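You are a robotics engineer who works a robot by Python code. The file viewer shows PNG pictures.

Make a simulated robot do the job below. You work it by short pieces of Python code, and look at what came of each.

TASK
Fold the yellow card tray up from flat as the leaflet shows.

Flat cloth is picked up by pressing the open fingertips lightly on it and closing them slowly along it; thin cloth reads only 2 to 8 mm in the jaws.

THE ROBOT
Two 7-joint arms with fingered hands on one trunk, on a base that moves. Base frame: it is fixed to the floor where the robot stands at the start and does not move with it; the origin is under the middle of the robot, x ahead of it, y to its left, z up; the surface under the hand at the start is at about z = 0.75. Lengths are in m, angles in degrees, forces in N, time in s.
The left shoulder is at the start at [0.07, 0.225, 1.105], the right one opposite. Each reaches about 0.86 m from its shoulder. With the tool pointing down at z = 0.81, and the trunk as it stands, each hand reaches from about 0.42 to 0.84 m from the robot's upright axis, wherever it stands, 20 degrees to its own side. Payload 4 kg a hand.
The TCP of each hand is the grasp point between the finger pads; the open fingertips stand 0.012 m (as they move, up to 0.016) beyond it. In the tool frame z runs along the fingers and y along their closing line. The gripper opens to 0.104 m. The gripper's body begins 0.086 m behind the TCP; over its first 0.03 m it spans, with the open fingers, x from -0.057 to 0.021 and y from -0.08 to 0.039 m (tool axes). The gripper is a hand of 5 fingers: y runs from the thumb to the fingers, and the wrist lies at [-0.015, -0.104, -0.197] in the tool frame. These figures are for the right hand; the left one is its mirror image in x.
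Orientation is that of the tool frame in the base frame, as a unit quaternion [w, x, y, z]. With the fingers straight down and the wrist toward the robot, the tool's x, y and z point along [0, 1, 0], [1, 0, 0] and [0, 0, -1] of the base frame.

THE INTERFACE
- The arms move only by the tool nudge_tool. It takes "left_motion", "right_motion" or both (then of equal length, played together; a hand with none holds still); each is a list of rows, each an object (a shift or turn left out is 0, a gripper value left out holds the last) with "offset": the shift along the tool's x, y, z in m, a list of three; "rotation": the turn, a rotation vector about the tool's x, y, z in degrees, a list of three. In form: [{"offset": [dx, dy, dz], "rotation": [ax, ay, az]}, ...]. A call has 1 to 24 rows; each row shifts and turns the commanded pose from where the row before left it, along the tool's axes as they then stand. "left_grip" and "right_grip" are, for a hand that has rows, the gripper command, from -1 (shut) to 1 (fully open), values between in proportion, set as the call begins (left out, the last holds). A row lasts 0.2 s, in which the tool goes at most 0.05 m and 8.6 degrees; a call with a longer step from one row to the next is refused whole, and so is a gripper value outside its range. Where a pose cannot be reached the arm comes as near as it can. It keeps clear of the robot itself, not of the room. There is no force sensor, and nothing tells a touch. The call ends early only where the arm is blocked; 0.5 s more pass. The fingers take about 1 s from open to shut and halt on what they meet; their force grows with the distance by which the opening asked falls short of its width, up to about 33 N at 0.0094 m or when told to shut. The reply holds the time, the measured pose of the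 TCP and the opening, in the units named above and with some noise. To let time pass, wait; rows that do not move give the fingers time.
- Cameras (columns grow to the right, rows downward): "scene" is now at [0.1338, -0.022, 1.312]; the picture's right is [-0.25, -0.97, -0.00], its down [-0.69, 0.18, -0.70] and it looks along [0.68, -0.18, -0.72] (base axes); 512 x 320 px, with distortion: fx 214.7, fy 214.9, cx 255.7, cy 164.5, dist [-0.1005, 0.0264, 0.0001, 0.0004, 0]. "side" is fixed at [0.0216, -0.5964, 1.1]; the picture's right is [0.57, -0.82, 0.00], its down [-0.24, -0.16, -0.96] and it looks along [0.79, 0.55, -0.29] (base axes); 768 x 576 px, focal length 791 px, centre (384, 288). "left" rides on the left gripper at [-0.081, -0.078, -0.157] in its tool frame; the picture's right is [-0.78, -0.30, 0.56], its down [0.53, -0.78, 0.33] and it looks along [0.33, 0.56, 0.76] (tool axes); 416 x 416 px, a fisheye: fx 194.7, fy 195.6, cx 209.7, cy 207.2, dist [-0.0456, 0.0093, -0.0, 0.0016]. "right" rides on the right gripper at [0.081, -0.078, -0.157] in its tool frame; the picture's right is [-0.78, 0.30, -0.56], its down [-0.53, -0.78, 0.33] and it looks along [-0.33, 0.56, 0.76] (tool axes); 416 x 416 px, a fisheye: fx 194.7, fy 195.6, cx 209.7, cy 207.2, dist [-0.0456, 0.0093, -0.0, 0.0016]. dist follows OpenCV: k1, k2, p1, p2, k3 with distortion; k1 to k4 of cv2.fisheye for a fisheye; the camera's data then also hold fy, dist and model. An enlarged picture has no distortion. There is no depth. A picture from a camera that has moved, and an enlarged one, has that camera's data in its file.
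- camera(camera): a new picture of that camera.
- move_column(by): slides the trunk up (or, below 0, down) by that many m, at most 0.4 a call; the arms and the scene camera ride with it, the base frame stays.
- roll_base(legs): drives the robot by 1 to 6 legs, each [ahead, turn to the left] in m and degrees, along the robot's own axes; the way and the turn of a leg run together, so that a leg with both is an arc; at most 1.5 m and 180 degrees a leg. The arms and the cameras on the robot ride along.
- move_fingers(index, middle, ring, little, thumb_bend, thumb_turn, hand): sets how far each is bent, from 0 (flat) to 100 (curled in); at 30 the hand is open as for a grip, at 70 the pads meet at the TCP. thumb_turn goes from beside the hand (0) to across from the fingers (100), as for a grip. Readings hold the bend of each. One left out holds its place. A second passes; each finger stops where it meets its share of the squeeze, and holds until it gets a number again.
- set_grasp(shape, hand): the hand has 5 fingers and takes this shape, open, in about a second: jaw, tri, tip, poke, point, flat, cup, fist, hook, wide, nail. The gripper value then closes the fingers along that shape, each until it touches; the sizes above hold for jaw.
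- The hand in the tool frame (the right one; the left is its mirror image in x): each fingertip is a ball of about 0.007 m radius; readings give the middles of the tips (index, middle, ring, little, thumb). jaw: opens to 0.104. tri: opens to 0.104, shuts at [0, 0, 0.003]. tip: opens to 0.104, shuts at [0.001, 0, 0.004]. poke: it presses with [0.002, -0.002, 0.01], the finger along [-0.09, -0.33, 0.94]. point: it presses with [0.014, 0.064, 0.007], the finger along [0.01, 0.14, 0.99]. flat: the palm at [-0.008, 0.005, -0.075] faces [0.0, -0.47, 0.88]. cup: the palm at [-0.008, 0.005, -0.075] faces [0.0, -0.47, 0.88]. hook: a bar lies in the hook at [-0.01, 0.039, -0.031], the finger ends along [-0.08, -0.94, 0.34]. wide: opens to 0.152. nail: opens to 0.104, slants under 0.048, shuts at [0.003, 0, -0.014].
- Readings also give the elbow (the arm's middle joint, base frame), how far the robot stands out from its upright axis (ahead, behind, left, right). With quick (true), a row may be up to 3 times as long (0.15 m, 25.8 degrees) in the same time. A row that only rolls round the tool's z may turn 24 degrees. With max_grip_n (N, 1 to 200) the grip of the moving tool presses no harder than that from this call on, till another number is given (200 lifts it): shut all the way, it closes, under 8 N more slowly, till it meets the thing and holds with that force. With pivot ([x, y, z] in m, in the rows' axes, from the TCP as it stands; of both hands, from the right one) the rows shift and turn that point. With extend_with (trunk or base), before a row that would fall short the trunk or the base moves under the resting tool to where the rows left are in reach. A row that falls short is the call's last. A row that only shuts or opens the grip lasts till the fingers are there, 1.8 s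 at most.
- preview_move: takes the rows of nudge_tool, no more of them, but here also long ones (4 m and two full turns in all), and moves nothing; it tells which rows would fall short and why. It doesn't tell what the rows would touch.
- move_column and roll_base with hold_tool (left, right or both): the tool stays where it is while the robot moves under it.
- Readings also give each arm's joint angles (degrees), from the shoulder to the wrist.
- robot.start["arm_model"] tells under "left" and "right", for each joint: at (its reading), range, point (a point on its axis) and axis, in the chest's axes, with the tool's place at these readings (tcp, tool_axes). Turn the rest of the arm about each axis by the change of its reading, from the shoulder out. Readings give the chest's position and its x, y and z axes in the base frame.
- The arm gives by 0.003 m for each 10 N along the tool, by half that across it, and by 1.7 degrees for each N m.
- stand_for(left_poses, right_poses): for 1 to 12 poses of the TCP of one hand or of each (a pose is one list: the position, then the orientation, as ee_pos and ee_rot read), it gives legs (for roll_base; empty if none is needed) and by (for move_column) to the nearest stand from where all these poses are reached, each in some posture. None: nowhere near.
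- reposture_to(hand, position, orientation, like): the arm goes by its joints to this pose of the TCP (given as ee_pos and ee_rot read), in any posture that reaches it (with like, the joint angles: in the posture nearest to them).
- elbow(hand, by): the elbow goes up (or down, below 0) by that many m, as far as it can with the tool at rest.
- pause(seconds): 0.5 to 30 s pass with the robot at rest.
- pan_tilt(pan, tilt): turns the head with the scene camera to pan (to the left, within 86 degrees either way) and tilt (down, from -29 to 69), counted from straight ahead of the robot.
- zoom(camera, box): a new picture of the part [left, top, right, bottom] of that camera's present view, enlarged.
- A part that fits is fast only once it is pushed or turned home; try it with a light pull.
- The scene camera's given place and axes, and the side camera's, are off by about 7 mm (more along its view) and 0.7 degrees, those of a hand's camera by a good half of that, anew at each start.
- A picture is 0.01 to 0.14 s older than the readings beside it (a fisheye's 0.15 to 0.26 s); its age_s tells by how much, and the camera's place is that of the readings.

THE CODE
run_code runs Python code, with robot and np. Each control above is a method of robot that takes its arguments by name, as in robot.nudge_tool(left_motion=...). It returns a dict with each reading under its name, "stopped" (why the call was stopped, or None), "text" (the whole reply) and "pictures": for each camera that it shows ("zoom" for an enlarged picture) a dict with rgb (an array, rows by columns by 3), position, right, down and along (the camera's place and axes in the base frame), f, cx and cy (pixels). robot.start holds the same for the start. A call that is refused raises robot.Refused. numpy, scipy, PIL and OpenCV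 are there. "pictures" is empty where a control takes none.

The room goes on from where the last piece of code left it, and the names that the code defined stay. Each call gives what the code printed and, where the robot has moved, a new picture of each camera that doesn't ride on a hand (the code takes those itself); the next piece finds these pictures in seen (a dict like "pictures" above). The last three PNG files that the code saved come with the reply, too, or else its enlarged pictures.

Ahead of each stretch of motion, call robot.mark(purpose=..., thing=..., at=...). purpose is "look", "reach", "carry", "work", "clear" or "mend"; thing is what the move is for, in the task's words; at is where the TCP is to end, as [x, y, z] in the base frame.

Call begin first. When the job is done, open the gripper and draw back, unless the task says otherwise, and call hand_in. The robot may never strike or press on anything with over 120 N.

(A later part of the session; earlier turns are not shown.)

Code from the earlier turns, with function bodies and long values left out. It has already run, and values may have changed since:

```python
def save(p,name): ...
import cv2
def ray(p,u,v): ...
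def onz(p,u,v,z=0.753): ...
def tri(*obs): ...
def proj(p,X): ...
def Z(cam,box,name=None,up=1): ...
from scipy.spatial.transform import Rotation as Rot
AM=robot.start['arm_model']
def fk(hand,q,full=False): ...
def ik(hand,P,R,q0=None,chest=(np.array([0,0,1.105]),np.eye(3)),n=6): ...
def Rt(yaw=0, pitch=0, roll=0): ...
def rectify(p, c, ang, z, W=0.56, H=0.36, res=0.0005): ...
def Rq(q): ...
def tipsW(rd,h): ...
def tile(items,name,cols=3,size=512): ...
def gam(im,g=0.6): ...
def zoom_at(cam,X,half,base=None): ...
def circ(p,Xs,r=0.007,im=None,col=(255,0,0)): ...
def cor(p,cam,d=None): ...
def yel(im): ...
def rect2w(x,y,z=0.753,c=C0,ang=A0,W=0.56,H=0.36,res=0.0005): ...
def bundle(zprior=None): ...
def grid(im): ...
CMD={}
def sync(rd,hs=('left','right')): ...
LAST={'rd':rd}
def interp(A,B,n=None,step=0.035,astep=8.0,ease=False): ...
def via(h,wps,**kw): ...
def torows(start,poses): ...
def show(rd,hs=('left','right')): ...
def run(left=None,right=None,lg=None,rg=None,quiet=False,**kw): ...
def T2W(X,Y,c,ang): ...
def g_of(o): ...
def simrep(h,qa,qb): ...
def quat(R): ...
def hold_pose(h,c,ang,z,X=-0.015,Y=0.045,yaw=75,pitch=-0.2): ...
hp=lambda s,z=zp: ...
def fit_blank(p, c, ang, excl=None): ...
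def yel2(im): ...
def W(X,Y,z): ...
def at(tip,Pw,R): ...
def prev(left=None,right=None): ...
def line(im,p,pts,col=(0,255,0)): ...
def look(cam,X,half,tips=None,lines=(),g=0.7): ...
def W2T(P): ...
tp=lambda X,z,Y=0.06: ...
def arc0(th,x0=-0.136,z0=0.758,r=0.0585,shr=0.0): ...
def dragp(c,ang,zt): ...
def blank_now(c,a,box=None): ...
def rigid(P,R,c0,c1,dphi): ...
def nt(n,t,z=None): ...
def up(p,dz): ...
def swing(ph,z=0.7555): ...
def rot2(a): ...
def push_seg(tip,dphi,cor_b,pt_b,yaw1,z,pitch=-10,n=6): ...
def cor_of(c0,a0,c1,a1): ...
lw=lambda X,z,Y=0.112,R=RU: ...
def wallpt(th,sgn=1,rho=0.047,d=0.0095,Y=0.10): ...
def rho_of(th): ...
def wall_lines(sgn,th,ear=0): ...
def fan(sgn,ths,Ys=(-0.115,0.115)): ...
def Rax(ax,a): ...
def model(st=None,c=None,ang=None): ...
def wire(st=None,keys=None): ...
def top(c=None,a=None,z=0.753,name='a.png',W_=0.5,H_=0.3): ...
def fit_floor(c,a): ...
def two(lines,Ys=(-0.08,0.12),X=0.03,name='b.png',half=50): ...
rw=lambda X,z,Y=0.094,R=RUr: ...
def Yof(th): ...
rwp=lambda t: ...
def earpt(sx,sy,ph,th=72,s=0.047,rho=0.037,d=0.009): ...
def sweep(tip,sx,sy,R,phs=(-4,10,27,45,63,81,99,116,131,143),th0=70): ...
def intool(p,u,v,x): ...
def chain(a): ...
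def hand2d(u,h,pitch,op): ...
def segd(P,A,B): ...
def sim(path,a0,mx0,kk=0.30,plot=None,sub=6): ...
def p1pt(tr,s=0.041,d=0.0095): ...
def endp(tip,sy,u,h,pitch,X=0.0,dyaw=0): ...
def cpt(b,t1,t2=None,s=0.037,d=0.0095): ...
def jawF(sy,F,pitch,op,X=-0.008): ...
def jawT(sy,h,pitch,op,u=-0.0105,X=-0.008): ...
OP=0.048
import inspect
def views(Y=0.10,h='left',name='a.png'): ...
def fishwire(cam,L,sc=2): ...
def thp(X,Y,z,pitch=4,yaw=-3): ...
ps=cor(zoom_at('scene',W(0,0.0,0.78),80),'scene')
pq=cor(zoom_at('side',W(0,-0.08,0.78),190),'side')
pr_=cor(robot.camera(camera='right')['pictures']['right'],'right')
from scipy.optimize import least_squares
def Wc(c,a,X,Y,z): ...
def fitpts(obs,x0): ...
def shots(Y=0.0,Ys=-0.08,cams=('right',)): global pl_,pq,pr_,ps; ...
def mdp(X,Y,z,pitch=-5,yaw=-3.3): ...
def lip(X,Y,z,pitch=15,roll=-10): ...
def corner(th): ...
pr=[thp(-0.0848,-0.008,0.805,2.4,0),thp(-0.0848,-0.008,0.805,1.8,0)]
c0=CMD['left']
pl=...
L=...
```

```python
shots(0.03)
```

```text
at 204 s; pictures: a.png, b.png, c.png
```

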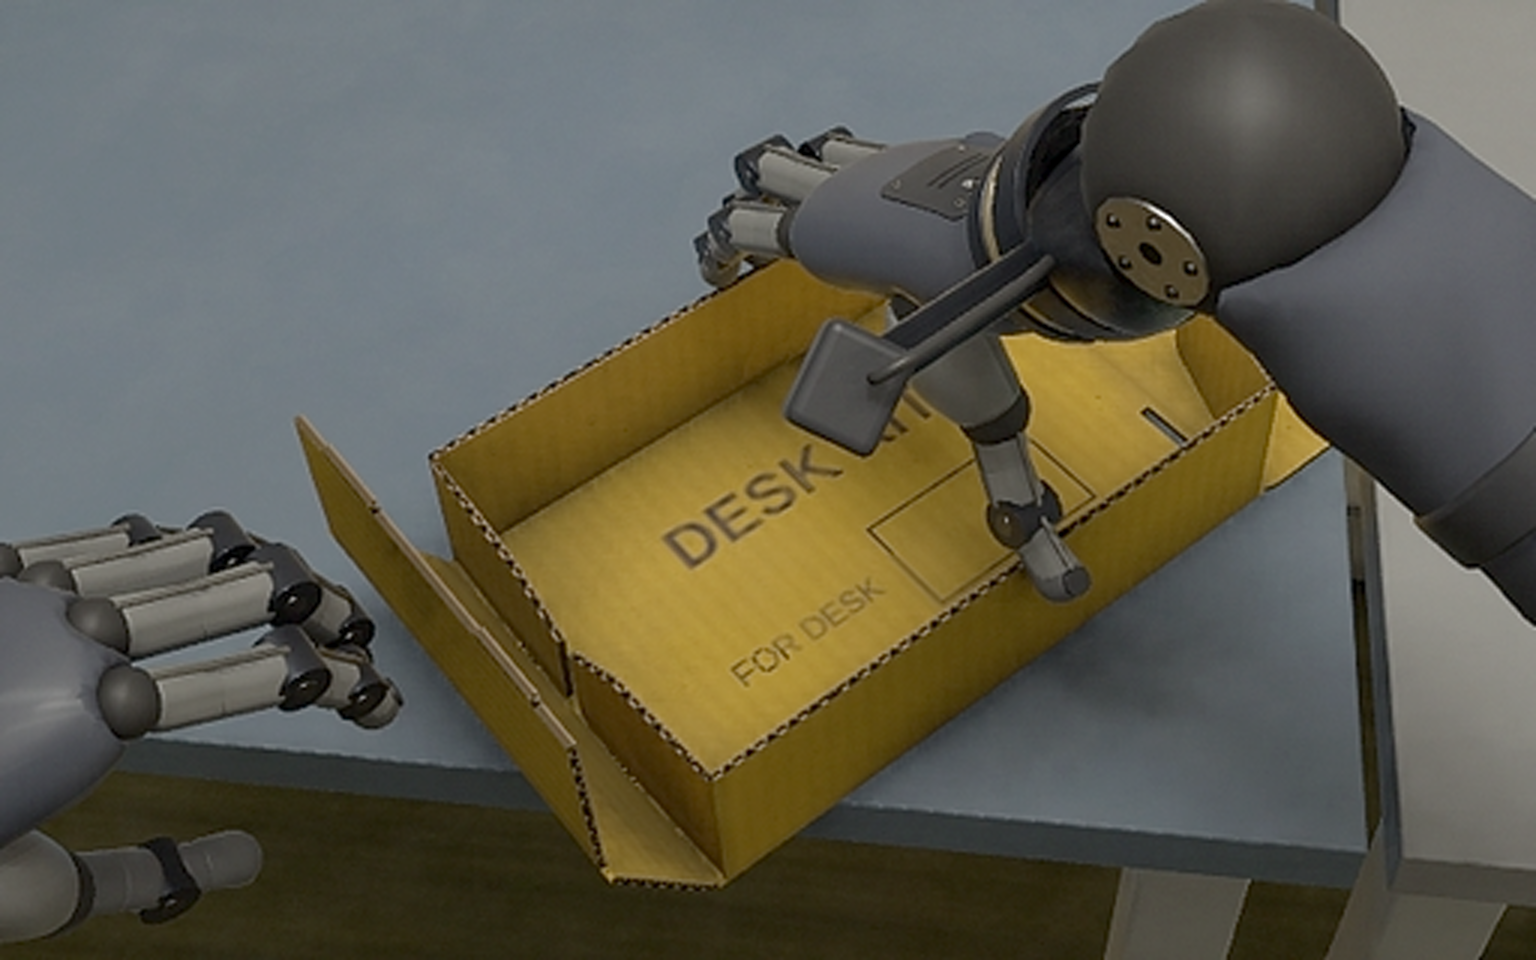

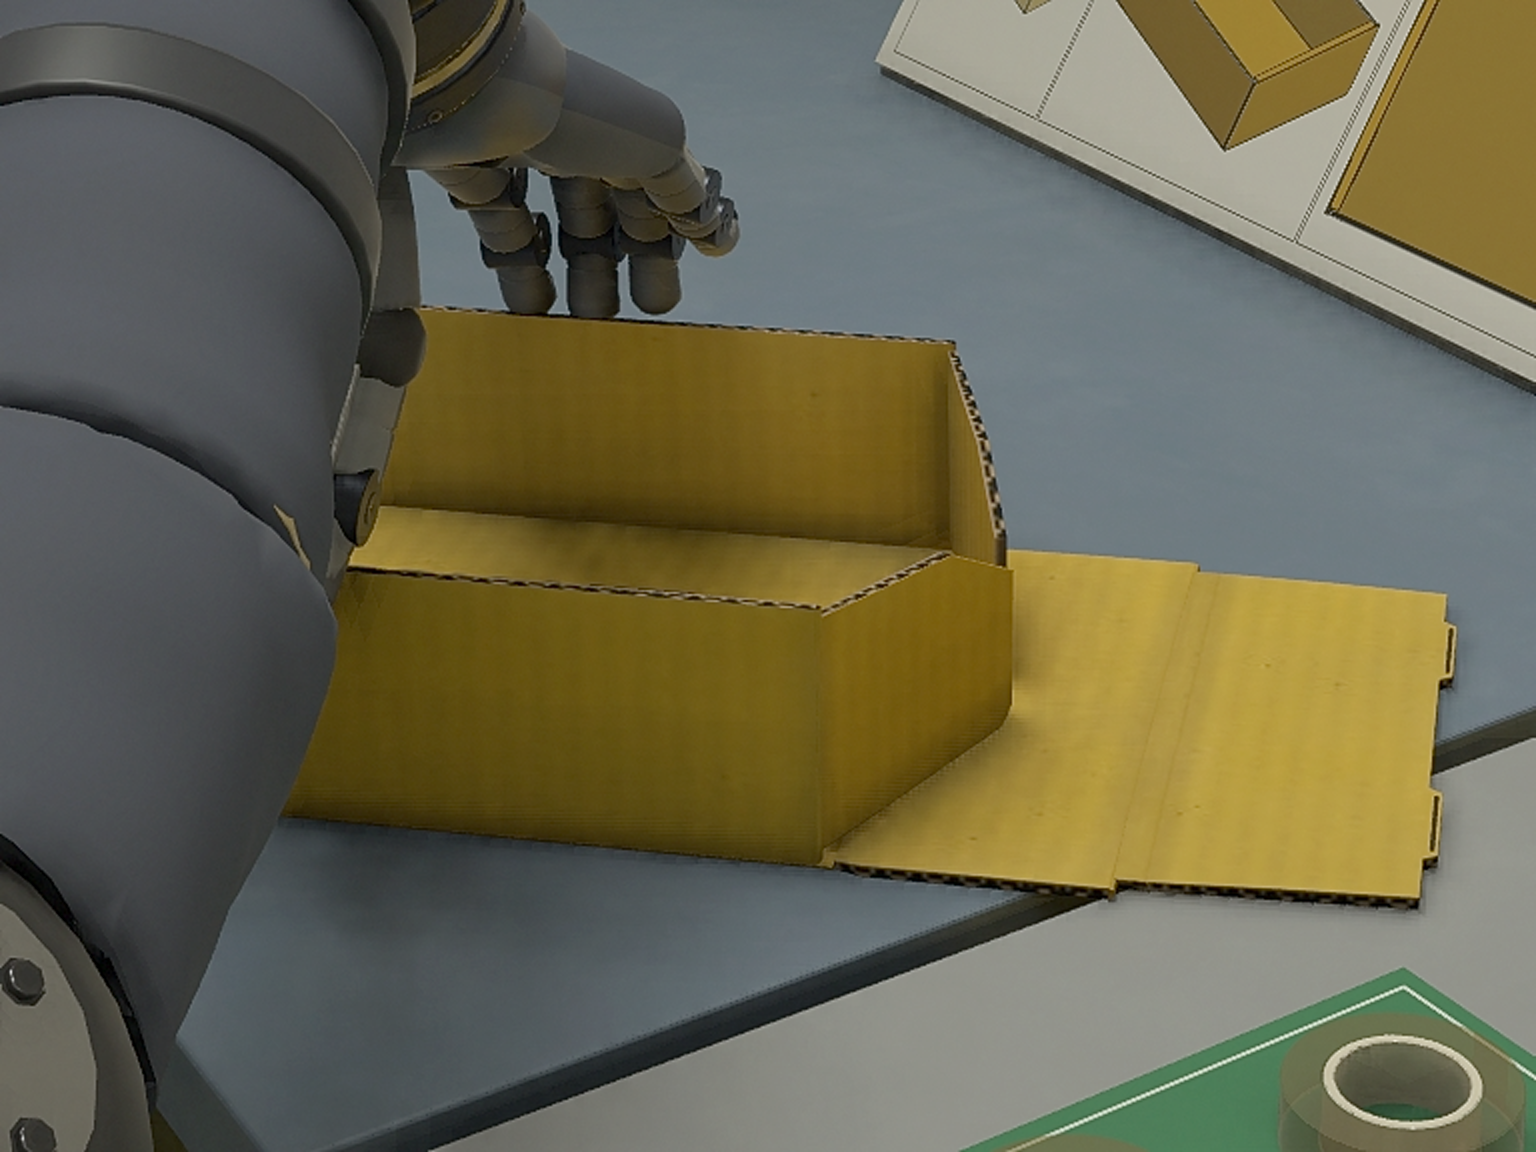

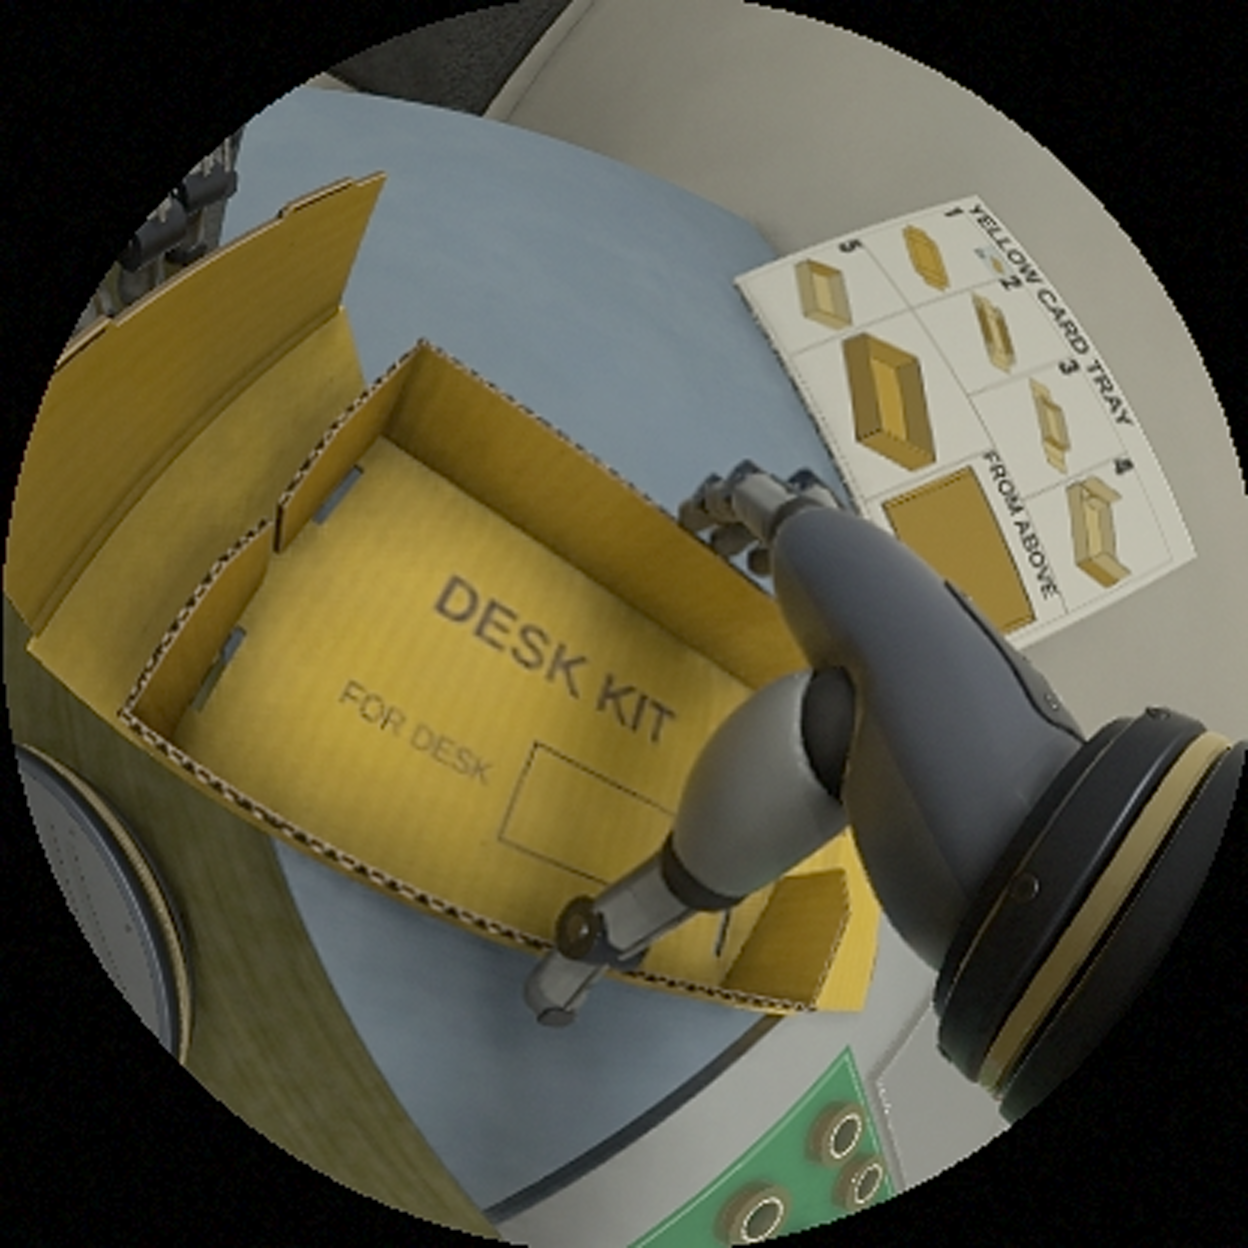

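```python
obs=[(pq,2,(953,344),('w',1,-1)),(pq,2,(822,610),('w',-1,-1)),(pq,2,(819,865),('p',-.078,-.116,.750)),(pq,2,(1114,887),('p',-.0775,-.178,.753)),(pq,2,(1199,564),('p',.0775,-.178,.753)),
     (pq,2,(1421,898),('p',-.071,-.2405,.753)),(pq,2,(1447,594),('p',.071,-.2405,.753)),
     (ps,3,(1273,387),('w',-1,-1)),(ps,3,(433,458),('w',1,1)),(ps,3,(713,777),('w',-1,1)),(ps,3,(725,885),('p',-.078,.117,.750)),(ps,3,(1263,494),('p',-.078,-.116,.750)),
     (ps,3,(1146,409),('p',-.025,-.112,.753)),
     (pr_,3,(124,716),('w',-1,1)),(pr_,3,(814,1008),('w',-1,-1)),(pr_,3,(423,343),('w',1,1)),(pr_,3,(381,436),('p',.075,.1135,.753)),(pr_,3,(359,467),('p',.056,.112,.753)),(pr_,3,(240,629),('p',-.025,.112,.753))]
x=fitpts(obs,[0.515,-0.104,24,90,90])
Cb,Ab=x[:2].copy(),float(x[2])
print(W2T(np.array([onz(pr_,423/3,343/3,0.81),onz(pr_,124/3,716/3,0.81),onz(pr_,282/3,497/3,0.7925),onz(pr_,268/3,520/3,0.7925)])).round(4))
print(W2T(np.array([onz(ps,433/3,458/3,0.81),onz(ps,713/3,777/3,0.81),onz(ps,565/3,643/3,0.7925),onz(ps,574/3,655/3,0.7925)])).round(4))
a=look('right',W(0,0.125,0.79),40); b=cv2.resize(look('scene',W(0,0.125,0.79),22),(768,480))
tile([cv2.resize(a,(700,700)),b],'a.png',2)
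```

```text
[ 0.5175 -0.101  24.2    92.7744 90.9568] res mm [-0.7 -0.1 -0.9 -1.3  0.8  1.   0.4 -0.6 -0.2  0.5  0.3 -0.2  0.1  0.8
  1.  -1.4 -0.6  0.1 -0.9 -0.2 -0.9  0.7 -2.   1.7 -1.2  0.3 -0.4  0.6
  1.1  0.6 -0.4 -0.1  0.8  1.3  0.9  1.1  1.1  1. ]
[[ 0.0737  0.114   0.81  ]
 [-0.0748  0.1146  0.81  ]
 [ 0.004   0.1177  0.7925]
 [-0.0048  0.1165  0.7925]]
[[ 0.0728  0.1144  0.81  ]
 [-0.0767  0.1145  0.81  ]
 [-0.0017  0.1164  0.7925]
 [-0.0071  0.1167  0.7925]]
at 204 s; pictures: a.png
```

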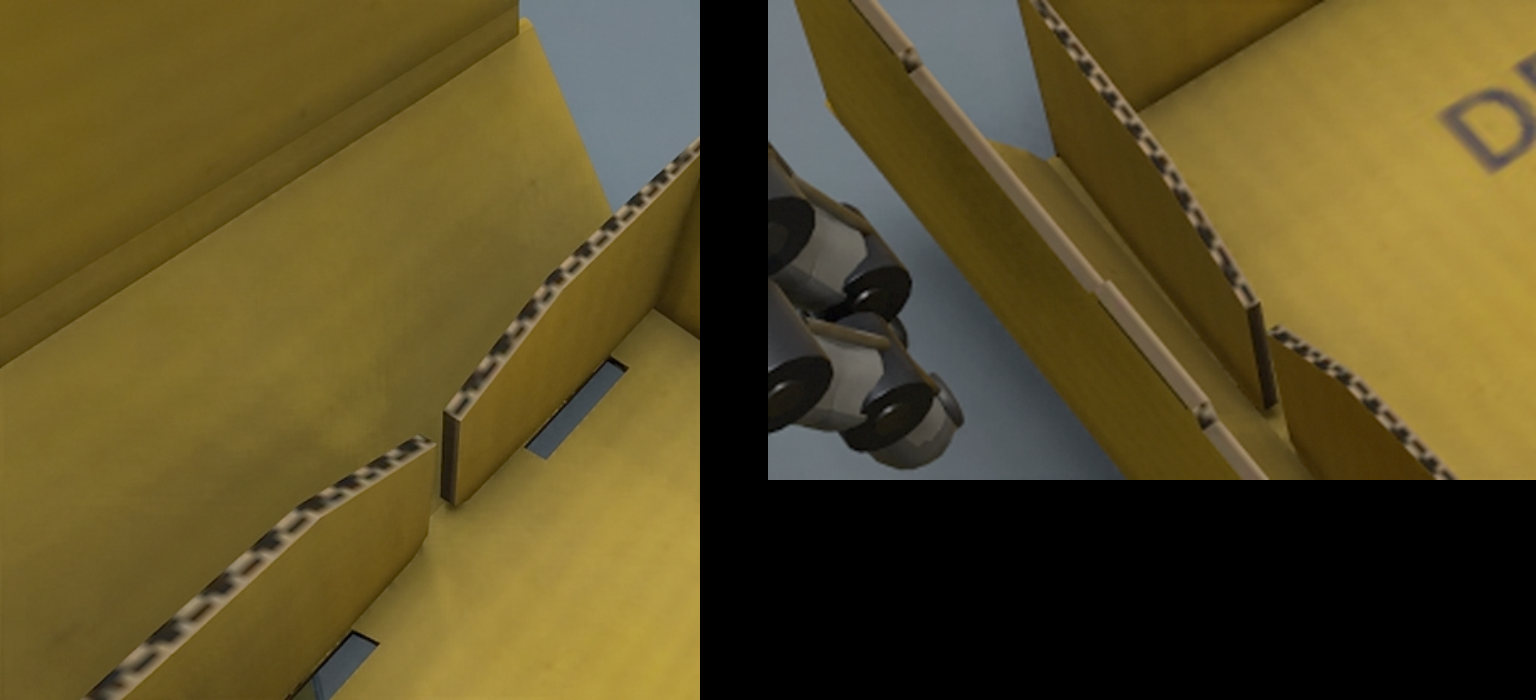

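```python
pl=[jawF(1,cpt(54,21,s=.034,d=.012),40,OP)]+[jawF(1,cpt(b,t,s=.033,d=.010),40,OP) for b,t in ((66,21),(77,22),(86,24),(90,29),(90,35))]+[jawT(1,0.042,40,OP)]
if prev(left=pl):
    robot.mark(purpose='work',thing='end wall of the yellow card tray',at=[float(x) for x in pl[-1][0]])
    rd=run(left=pl); show(rd,['right'])
    views()
```

```text
every row is in reach
left pos [ 0.4667 -0.0089  0.8144] err mm [ 0.1 -1.4 -1.3] rot err [-0.3 -0.1 -0.3] open 0.0483 bend [51.0, 52.0, 51.0, 51.0, 51.0, 100.0]
   q [35.7, 66.8, -70.3, 122.4, 136.2, 11.0, -77.6] tips [[-0.0053, 0.0315, 0.0042], [0.0113, 0.0307, 0.0032], [0.027, 0.0319, -0.0005], [0.0419, 0.0345, -0.012], [0.0004, -0.0324, 0.0026]]
t 206.2 stopped None
right pos [ 0.5143 -0.1117  0.7955] err mm [-1.3  0.6  3.7] rot err [-0.1  0.   0.3] open 0.152 bend [14.0, 16.0, 13.0, 0.0, 0.0, 100.0]
   q [47.4, 12.4, -53.0, 92.6, 37.3, -73.2, 13.1] tips [[0.0062, 0.0824, -0.0157], [-0.0111, 0.0828, -0.0143], [-0.0273, 0.084, -0.0171], [-0.0462, 0.0773, -0.0376], [-0.0004, -0.0843, -0.0159]]
t 206.2 stopped None
[[-0.014   0.0781  0.8316]
 [ 0.0026  0.0793  0.8318]
 [ 0.0183  0.0807  0.8354]
 [ 0.0333  0.086   0.8459]
 [-0.008   0.1279  0.7915]]
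at 206 s; pictures: scene, side, a.png
```

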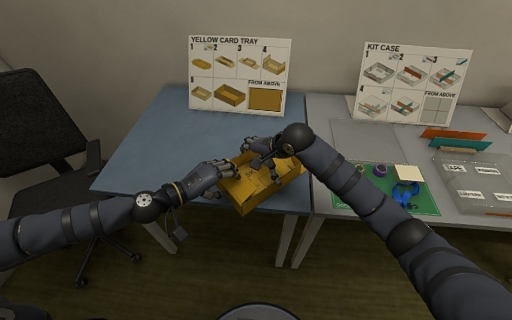

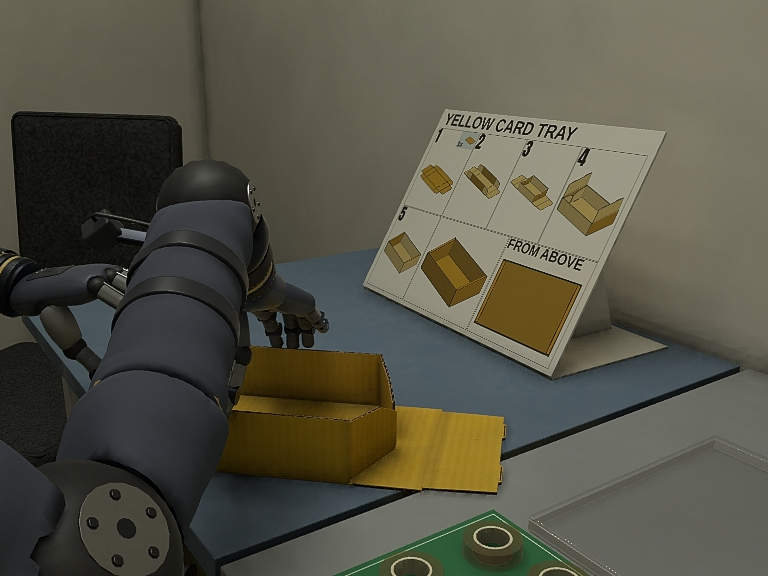

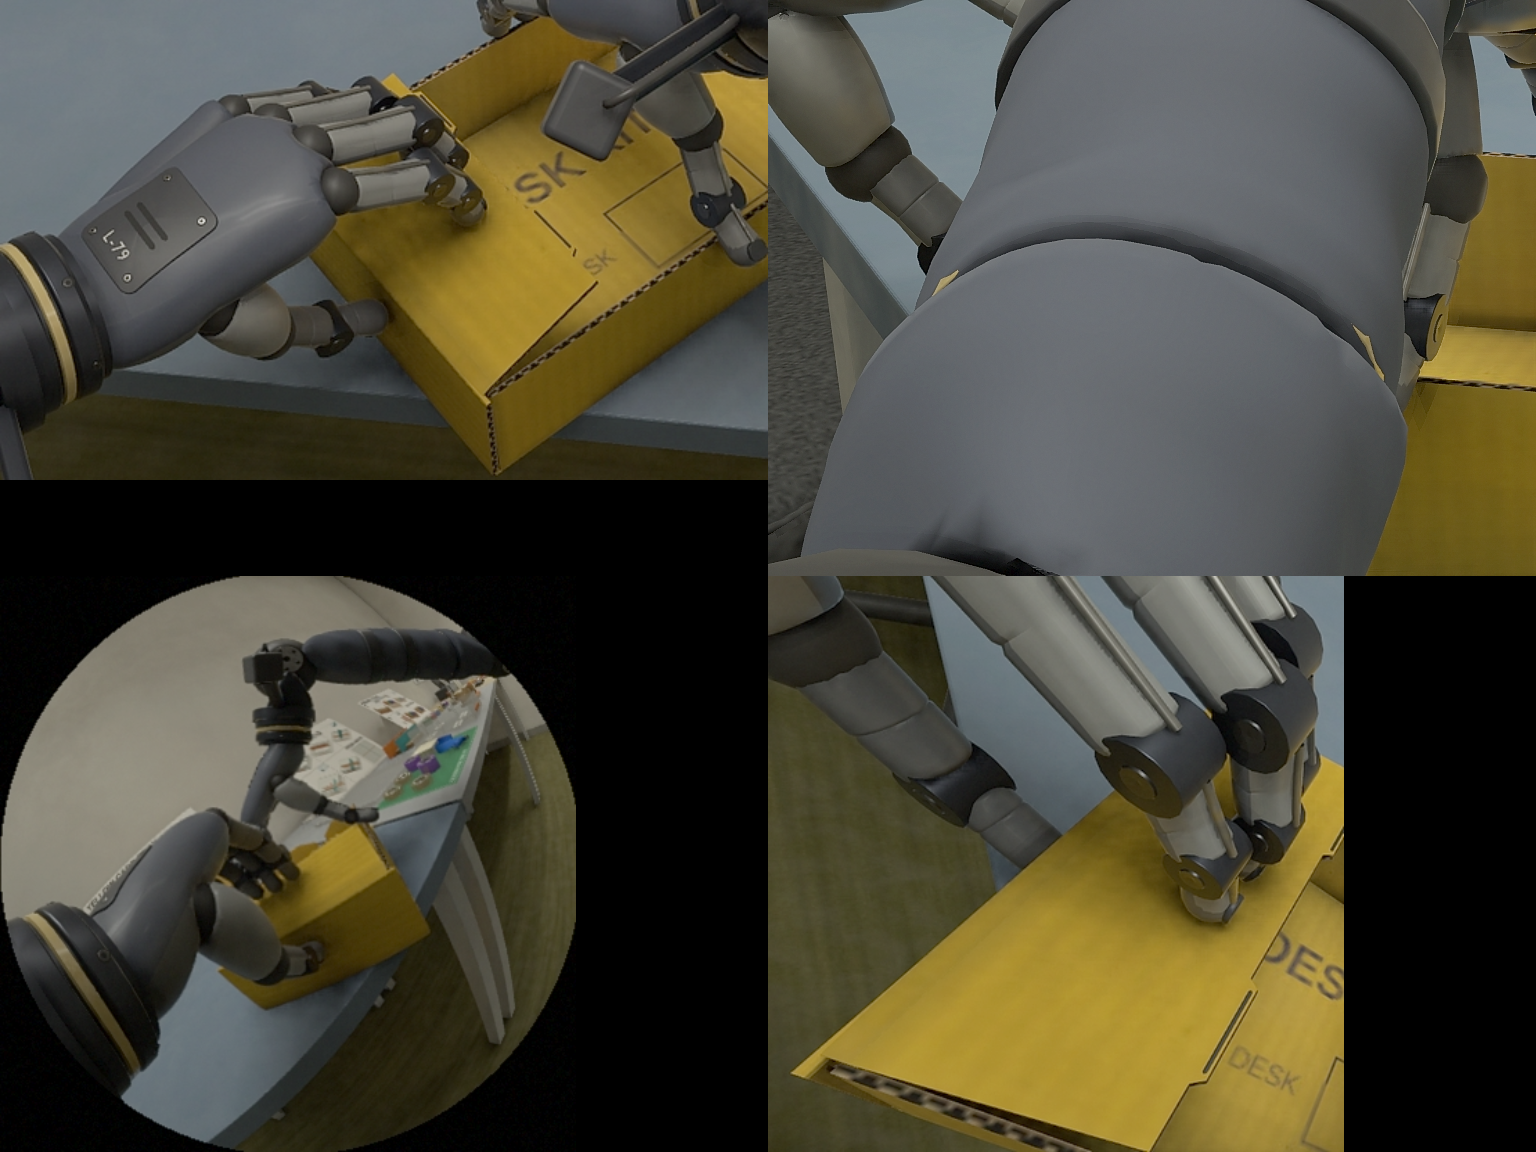

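```python
p3=[jawT(1,0.041,33,OP),jawT(1,0.040,26,OP),jawT(1,0.039,19,OP),jawT(1,0.037,12,OP),jawT(1,0.033,6,0.036),jawT(1,0.027,2,0.024),jawT(1,0.023,0,0.011)]
r=robot.preview_move(left_motion=torows(CMD['left'],p3)); print(r['text'])
print(LAST['rd']['left_elbow'], [j['range'] for j in robot.start['arm_model']['left']['joints']] if 'joints' in robot.start['arm_model']['left'] else robot.start['arm_model']['left'])
```

```text
left hand would fall short: row 4, 5, 6, 7 (row 4: joint 3, 5 at its end (1 is at the shoulder); short by 0.001 m and 4.0 degrees; another posture of the arm reaches the last pose; with extend_with the robot looks for a place from which the rows are in reach)
left fingertips at the last pose, as now bent (base frame): [[0.47, -0.03, 0.774], [0.485, -0.023, 0.775], [0.5, -0.018, 0.778], [0.515, -0.014, 0.79], [0.449, 0.03, 0.775]]
[0.3161, 0.4728, 0.9871] {'at': [70.04, 21.18, -44.89, 109.65, 41.47, -115.17, 54.98], 'range': [[-66.0, 170.0], [-23.0, 147.0], [-147.0, 147.0], [2.0, 144.0], [-164.0, 164.0], [-115.0, 115.0], [-172.0, 172.0]], 'point': [[0.0698, 0.1551, 0.0001], [0.0698, 0.2251, 0.0001], [0.1566, 0.2609, -0.0314], [0.3687, 0.3312, -0.0934], [0.4042, 0.2601, -0.0308], [0.4376, 0.1038, 0.1067], [0.4707, 0.1038, 0.0628]], 'axis': [[0.0, -1.0, 0.0001], [0.3412, 0.0001, 0.94], [-0.8765, -0.3613, 0.3182], [-0.0001, -0.6607, -0.7507], [-0.1587, 0.7412, -0.6523], [-0.654, -0.5739, -0.4929], [-0.602, 0.0001, 0.7985]], 'slides': [False, False, False, False, False, False, False], 'tcp': [0.5421, 0.0888, -0.0905], 'tool_axes': [[0.0, 1.0, -0.0001], [1.0, 0.0, 0.0002], [0.0002, -0.0001, -1.0]]}
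at 206 s; pictures: scene, side
```

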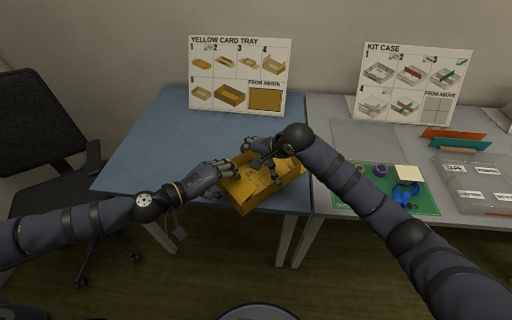

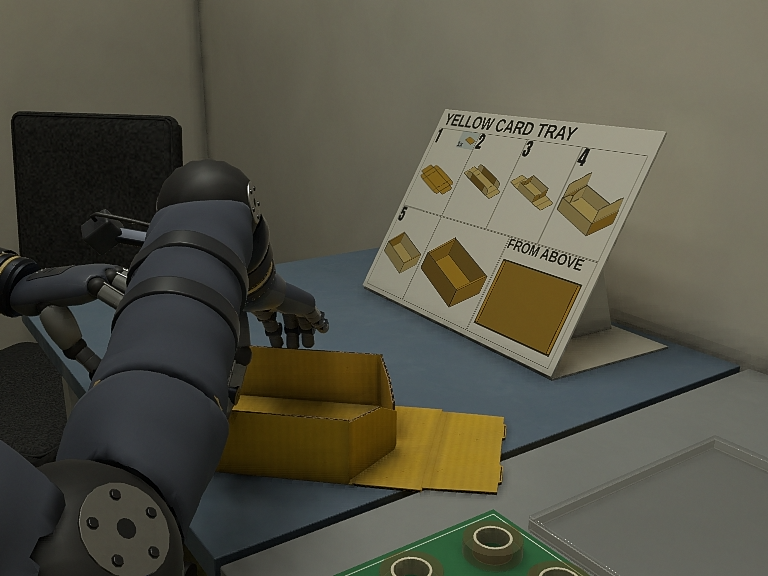

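```python
rd=LAST['rd']; CP=np.array(rd['chest position']); CA=np.array(rd['chest axes']).T
def elb(hand,q):
    m=AM[hand]; p=np.array(m['point'][3],float)
    for i in (2,1,0):
        Rm=Rot.from_rotvec(np.array(m['axis'][i])*np.radians(q[i]-m['at'][i])).as_matrix(); p=np.array(m['point'][i])+Rm@(p-np.array(m['point'][i]))
    return CP+CA@p
print(elb('left',rd['left_joint angles']),rd['left_elbow'])
for q0 in ([-1,44,-15,118,87,-31,-46],[10,50,-35,120,100,-20,-55]):
    e,q=ik('left',*CMD['left'],q0=q0,chest=(CP,CA),n=1); print(e,q.round(0),elb('left',q).round(3))
print(elb('left',[2.8,47.0,-19.2,119.3,80.7,-32.3,-36.3]).round(3), elb('left',[20.2,43.4,-26.8,120.6,60.3,-59.6,-10.5]).round(3))
# self-motion: fix joint 5 and solve
def ik5(hand,P,R,q0,j,val):
    Pc=CA.T@(P-CP);Rc=CA.T@R
    def f(q):
        p,r=fk(hand,q); return np.r_[(p-Pc)*1000,Rot.from_matrix(r@Rc.T).as_rotvec()*300,(q[j]-val)]
    s=least_squares(f,np.array(q0,float)); return s.x,np.linalg.norm(s.fun)
q=np.array(rd['left_joint angles'])
for v in (10,0,-10,-20,-30,-40):
    q,e=ik5('left',*CMD['left'],q,5,v); print(v,q.round(0),round(e,2),elb('left',q).round(3))
```

```text
[0.314  0.4725 0.9895] [0.3161, 0.4728, 0.9871]
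0.002572526531280913 [  1.  50. -25. 122.  60. -19. -16.] [0.232 0.451 0.886]
0.0003257736902275152 [  6.  55. -32. 122.  51. -14.  -3.] [0.252 0.462 0.91 ]
[0.236 0.439 0.876] [0.297 0.398 0.88 ]
10 [ 31.  66. -65. 122. 145.  10. -87.] 0.0 [0.308 0.474 0.982]
0 [  19.   63.  -51.  122.  180.    7. -126.] 7.49 [0.287 0.474 0.956]
-10 [  19.   63.  -51.  121.  180.    6. -126.] 16.81 [0.287 0.475 0.956]
-20 [  19.   63.  -50.  121.  180.    4. -125.] 26.14 [0.286 0.475 0.957]
-30 [  19.   64.  -50.  120.  180.    3. -125.] 35.46 [0.285 0.476 0.957]
-40 [  18.   64.  -50.  120.  179.    2. -125.] 44.8 [0.285 0.476 0.957]
at 206 s; pictures: none, as the robot has not moved
```

```python
def jawTy(sy,h,pitch,op,dyaw,u=-0.0105,X=-0.008):
    P,R=jawT(sy,h,pitch,op,u,X); f=np.array([0.003*sy*1,op/2+0.007,0.004]); Pw=P+R@f
    return at(f,Pw,Rt(Ab-90*sy+dyaw,pitch))
for dy in (-5,-8,-12,5,8):
    seq=[jawTy(1,0.042,39,OP,dy*0.6),jawTy(1,0.0415,36,OP,dy),jawTy(1,0.041,32,OP,dy),jawTy(1,0.040,26,OP,dy),jawTy(1,0.039,19,OP,dy*0.5),jawT(1,0.037,12,OP),jawT(1,0.033,6,0.036),jawT(1,0.027,2,0.024),jawT(1,0.023,0,0.011)]
    print(dy,end=' '); prev(left=seq)
# lateral offset from the wrist's straight position along the elbow's swing
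for dy in (-12,-8,-4,0,4):
    P,R=jawTy(1,0.041,33,OP,dy); out=[]
    q=np.array(rd['left_joint angles'])
    for v in (-70,-60,-50,-40,-30):
        q,e=ik5('left',P,R,q,2,v); out.append((int(q[4]),int(q[5]),int(q[6])))
    print(dy,out)
```

```text
-5 left hand would fall short: row 6, 7, 8, 9 (row 6: joint 3, 5 at its end (1 is at the shoulder); short by 0.002 m and 4.0 degrees; another posture of the arm reaches the last pose; with extend_with the robot looks for a place from which the rows are in reach)
-8 left hand would fall short: row 6, 7, 8, 9 (row 6: joint 3, 5 at its end (1 is at the shoulder); short by 0.002 m and 4.0 degrees; another posture of the arm reaches the last pose; with extend_with the robot looks for a place from which the rows are in reach)
-12 every row is in reach
5 left hand would fall short: row 6, 7, 8, 9 (row 6: joint 3, 5 at its end (1 is at the shoulder); short by 0.002 m and 5.0 degrees; another posture of the arm reaches the last pose; with extend_with the robot looks for a place from which the rows are in reach)
8 left hand would fall short: row 6, 7, 8, 9 (row 6: joint 3, 5 at its end (1 is at the shoulder); short by 0.002 m and 6.0 degrees; another posture of the arm reaches the last pose; with extend_with the robot looks for a place from which the rows are in reach)
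-12 [(106, -9, -45), (99, -13, -41), (95, -18, -38), (91, -23, -37), (87, -30, -38)]
-8 [(247, 7, -185), (253, 11, -193), (255, 15, -199), (256, 21, -203), (256, 28, -207)]
-4 [(205, 9, -144), (221, 11, -162), (232, 15, -175), (239, 20, -186), (243, 26, -194)]
0 [(186, 14, -124), (199, 15, -139), (211, 17, -154), (221, 21, -168), (230, 26, -181)]
4 [(177, 20, -115), (186, 20, -127), (196, 21, -140), (207, 24, -155), (217, 28, -169)]
at 206 s; pictures: scene, side
```

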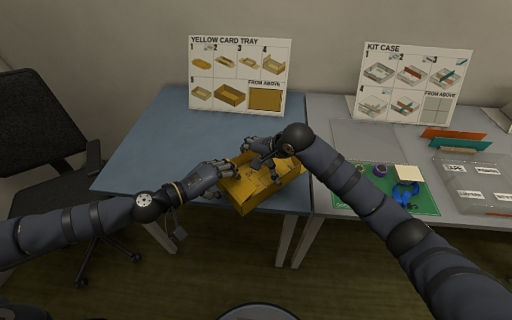

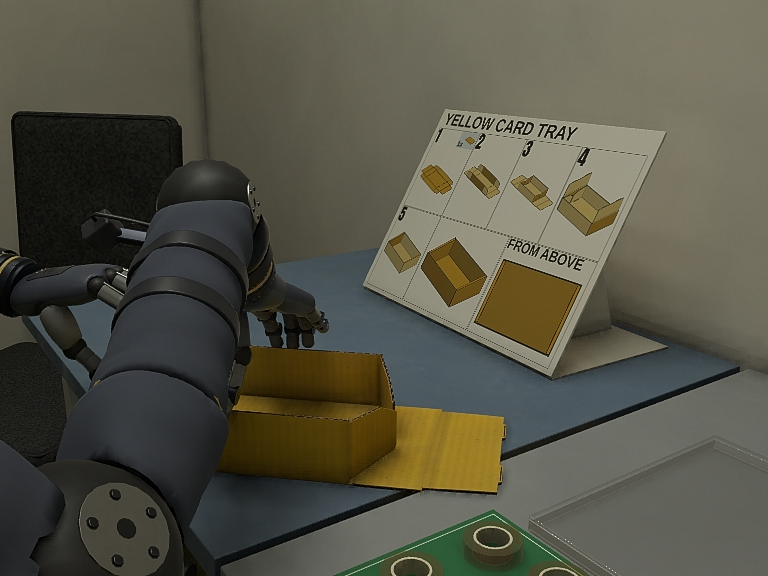

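```python
seq=[jawTy(1,0.042,39,OP,-7.2),jawTy(1,0.0415,36,OP,-13),jawTy(1,0.041,32,OP,-13),jawTy(1,0.040,27,OP,-9)]
rest=[jawTy(1,0.039,20,OP,-4),jawT(1,0.037,12,OP),jawT(1,0.033,6,0.036),jawT(1,0.027,2,0.024),jawT(1,0.023,0,0.011)]
if prev(left=seq+rest):
    robot.mark(purpose='work',thing='inner wall of the yellow card tray',at=[float(x) for x in seq[-1][0]])
    rd=run(left=seq); show(rd,['right'])
    views()
```

```text
every row is in reach
left pos [ 0.4711 -0.0103  0.8093] err mm [-1.6 -0.8  1.1] rot err [-0.  -0.1 -0. ] open 0.0487 bend [51.0, 50.0, 51.0, 51.0, 52.0, 100.0]
   q [92.9, 61.2, -127.2, 118.8, 130.7, 8.5, -54.1] tips [[-0.0053, 0.0315, 0.0042], [0.0112, 0.0326, 0.0044], [0.027, 0.0319, -0.0005], [0.0419, 0.0345, -0.012], [0.0004, -0.0324, 0.0026]]
t 207.9 stopped None
right pos [ 0.5143 -0.1119  0.7957] err mm [-1.3  0.4  3.9] rot err [-0.2 -0.1  0.3] open 0.1517 bend [14.0, 16.0, 13.0, 0.0, 0.0, 100.0]
   q [47.4, 12.4, -53.0, 92.5, 37.3, -73.2, 13.1] tips [[0.007, 0.0827, -0.0141], [-0.0105, 0.0834, -0.0133], [-0.0273, 0.084, -0.0171], [-0.0462, 0.0773, -0.0376], [-0.0004, -0.0843, -0.0159]]
t 207.9 stopped None
[[-0.0151  0.073   0.8199]
 [ 0.0011  0.0694  0.8202]
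 [ 0.0171  0.0697  0.8243]
 [ 0.0322  0.0702  0.8358]
 [-0.0003  0.129   0.7922]]
at 208 s; pictures: scene, side, a.png
```

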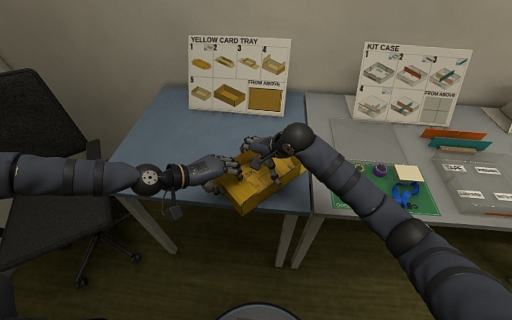

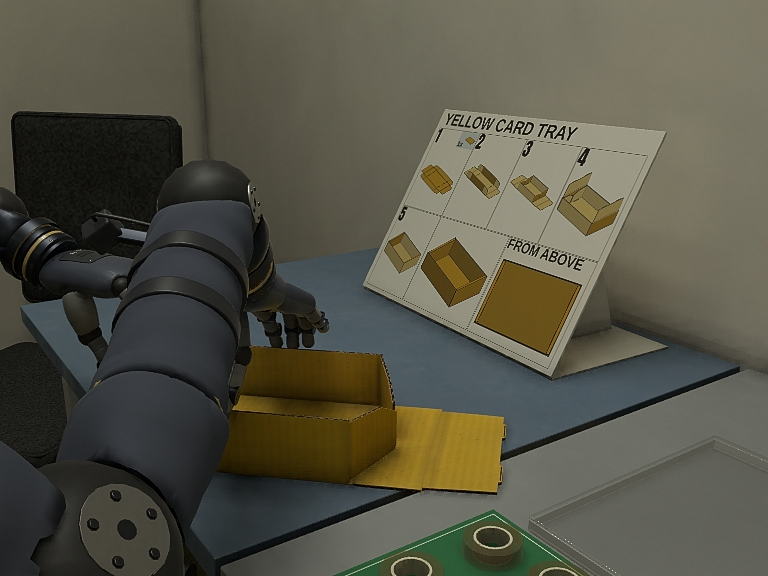

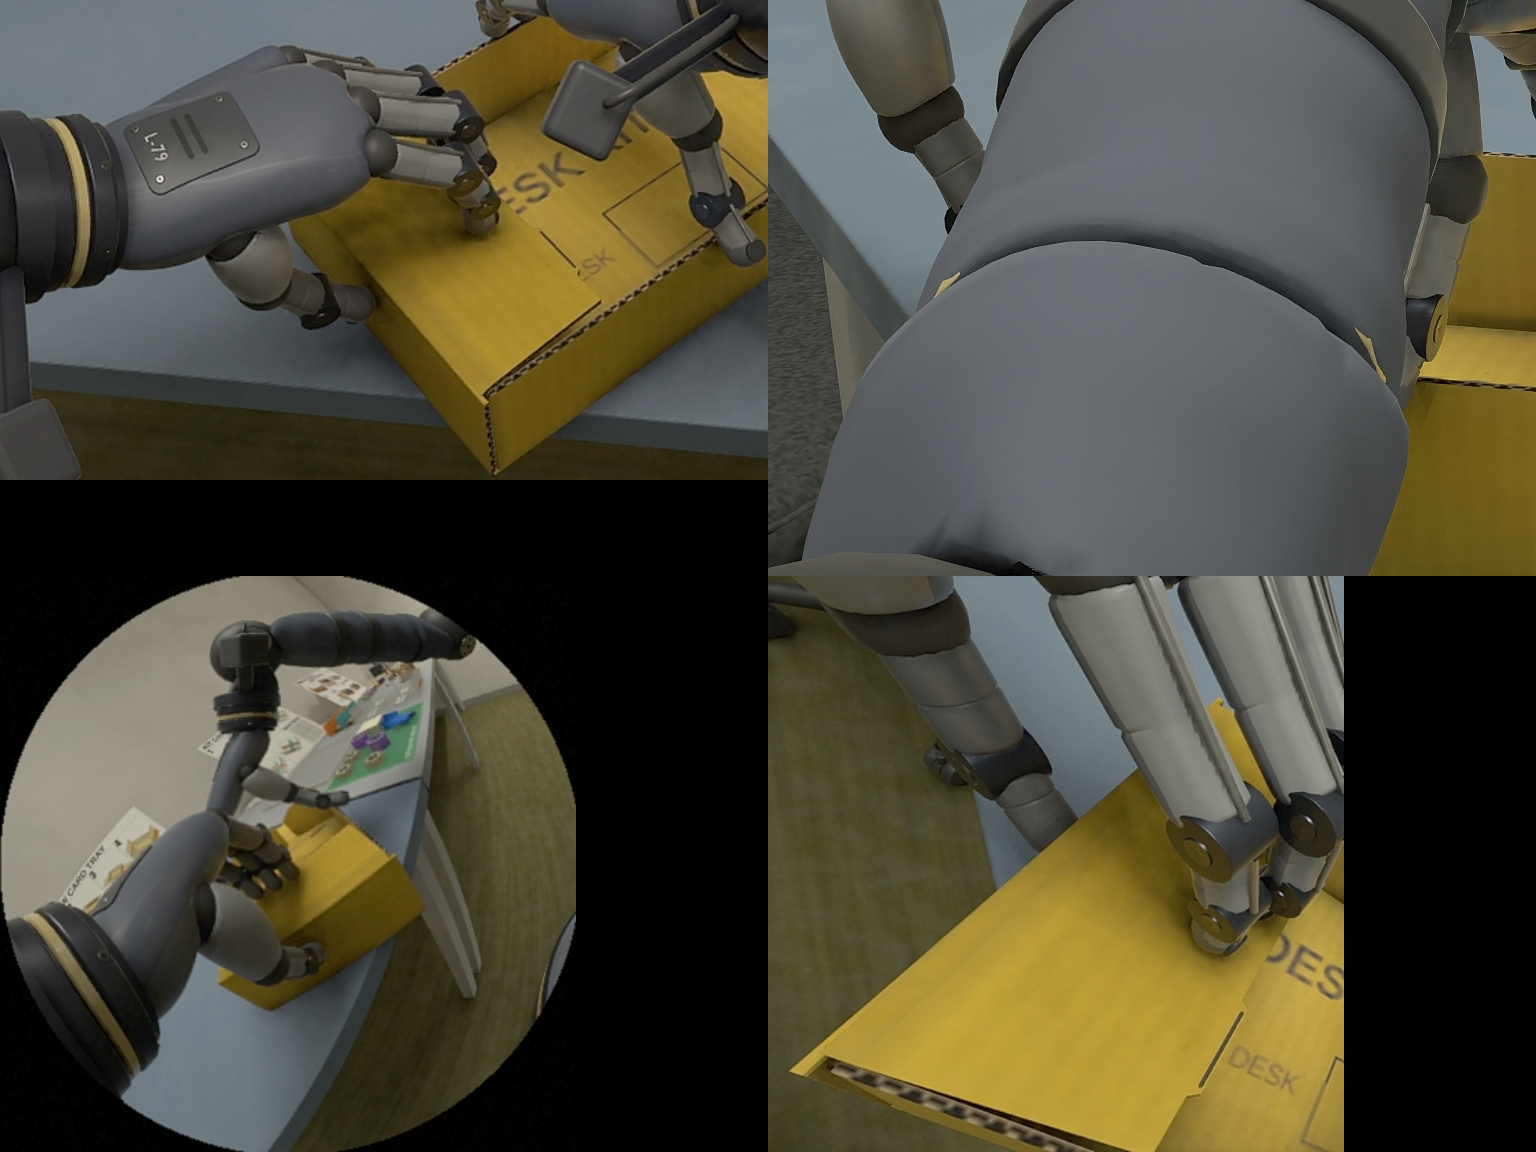

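```python
ok=prev(left=rest)
print(rd['left_elbow'])
if ok:
    robot.mark(purpose='work',thing='inner wall of the yellow card tray',at=[float(x) for x in rest[1][0]])
    rd=run(left=[jawTy(1,0.039,21,OP,-5),jawTy(1,0.038,15,OP,-2)]); show(rd,['right'])
    views()
```

```text
left hand would fall short: row 2, 3, 4, 5 (row 2: joint 3, 5 at its end (1 is at the shoulder); short by 0.002 m and 4.0 degrees; another posture of the arm reaches the last pose; with extend_with the robot looks for a place from which the rows are in reach)
[0.3888, 0.4288, 1.1001]
at 208 s; pictures: scene, side
```

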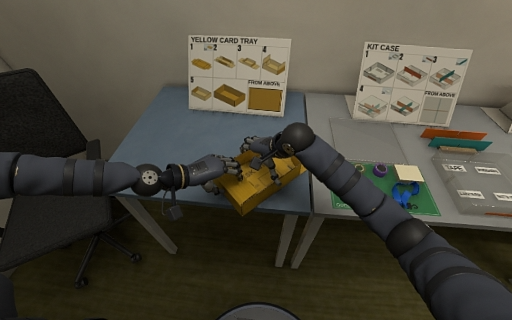

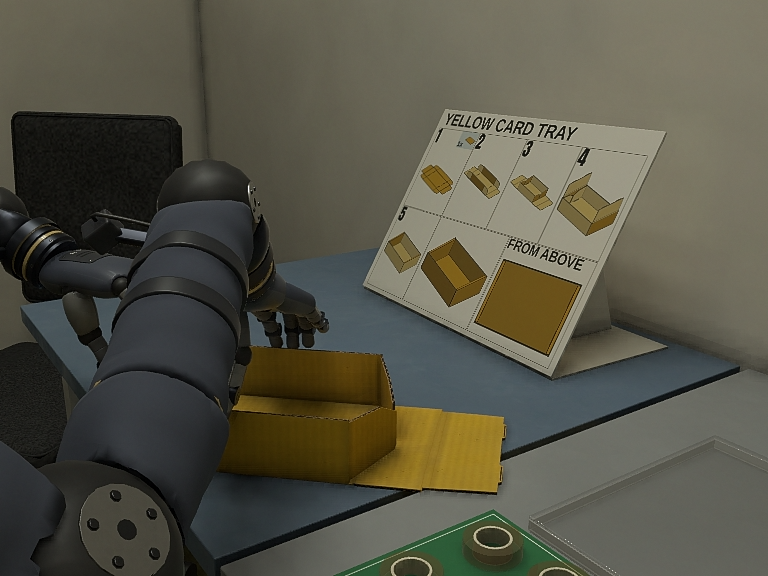

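```python
rd=LAST['rd']; CP=np.array(rd['chest position']); CA=np.array(rd['chest axes']).T
q_now=np.array(rd['left_joint angles']); p,r=fk('left',q_now); print((CP+CA@p-CMD['left'][0]).round(4), np.degrees(Rot.from_matrix(CA@r@CMD['left'][1].T).as_rotvec()).round(2))
for dy in (-9,-11,-13,-15,-17,-20):
    P,R=jawTy(1,0.040,27,OP,dy); out=[]
    q=q_now.copy()
    for v in (-135,-127,-120,-112,-105,-97,-90,-80,-70,-50,-30):
        q,e=ik5('left',P,R,q,2,v); out.append((int(q[4]),int(round(q[5]))))
    print(dy,out)
```

```text
[-0.001  -0.0005  0.0032] [-0.09 -0.21  0.03]
-9 [(117, 12), (128, 8), (146, 6), (179, 5), (207, 6), (226, 7), (236, 10), (243, 13), (247, 16), (251, 25), (251, 37)]
-11 [(103, 10), (109, 6), (126, 3), (199, 2), (239, 4), (250, 7), (254, 9), (257, 13), (258, 17), (258, 26), (255, 38)]
-13 [(86, 10), (80, 5), (64, 2), (124, -2), (101, -4), (95, -7), (92, -10), (90, -14), (88, -18), (84, -27), (79, -39)]
-15 [(69, 10), (51, 6), (19, 4), (-29, 4), (-53, 6), (-66, 9), (-73, 11), (-79, 15), (-83, 19), (-89, 28), (-96, 41)]
-17 [(234, -11), (213, -8), (186, -7), (156, -7), (138, -9), (125, -11), (117, -13), (109, -17), (103, -21), (95, -30), (86, -43)]
-20 [(218, -14), (198, -12), (179, -11), (160, -12), (146, -13), (135, -15), (127, -17), (118, -20), (112, -24), (101, -32), (91, -45)]
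at 208 s; pictures: none, as the robot has not moved
```

```python
robot.mark(purpose='mend',thing='inner wall of the yellow card tray',at=[float(x) for x in jawTy(1,0.040,26,OP,-13)[0]])
rd=run(left=[jawTy(1,0.040,26,OP,-12.8)])
rd=robot.elbow(hand='left',by=-0.16); LAST['rd']=rd; print(rd['text'][:300]); show(rd,['left']); print(rd['left_elbow'])
rest=[jawTy(1,0.039,20,OP,-8),jawTy(1,0.037,13,OP,-3),jawT(1,0.033,6,0.036),jawT(1,0.027,2,0.024),jawT(1,0.023,0,0.011)]
prev(left=rest)
```

```text
left pos [ 0.4736 -0.0108  0.8095] err mm [-1.1 -1.7  1.7] rot err [-0.2 -0.3 -0.2] open 0.0486 bend [51.0, 51.0, 51.0, 51.0, 51.0, 100.0]
   q [86.5, 62.8, -117.8, 116.2, 126.1, -0.2, -52.6] tips [[-0.0053, 0.0315, 0.0042], [0.0118, 0.0311, 0.0037], [0.027, 0.0319, -0.0005], [0.0419, 0.0345, -0.012], [0.0004, -0.0324, 0.0026]]
t 208.6 stopped None
time_s: 209.0
left_ee_pos: [0.4741, -0.0106, 0.8093]
left_ee_rot: [0.227, 0.969, 0.095, 0.024]
left_opening: 0.0486
left_shape: jaw
left_bend: [51.0, 51.0, 51.0, 51.0, 51.0, 100.0]
left_fingertips: [[-0.0053, 0.0315, 0.0042], [0.0112, 0.0309, 0.0042], [0.027, 0.0319, -0.0005], [0.0419, 0.0345, -0.01
left pos [ 0.4741 -0.0106  0.8093] err mm [-0.6 -1.5  1.5] rot err [-0.3 -0.3 -0.2] open 0.0486 bend [51.0, 51.0, 51.0, 51.0, 51.0, 100.0]
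   q [86.5, 62.8, -117.9, 116.2, 126.1, 0.1, -52.6] tips [[-0.0053, 0.0315, 0.0042], [0.0112, 0.0309, 0.0042], [0.027, 0.0319, -0.0005], [0.0419, 0.0345, -0.012], [0.0004, -0.0324, 0.0026]]
t 209.0 stopped None
[0.3837, 0.4325, 1.0846]
every row is in reach
at 209 s; pictures: scene, side
```

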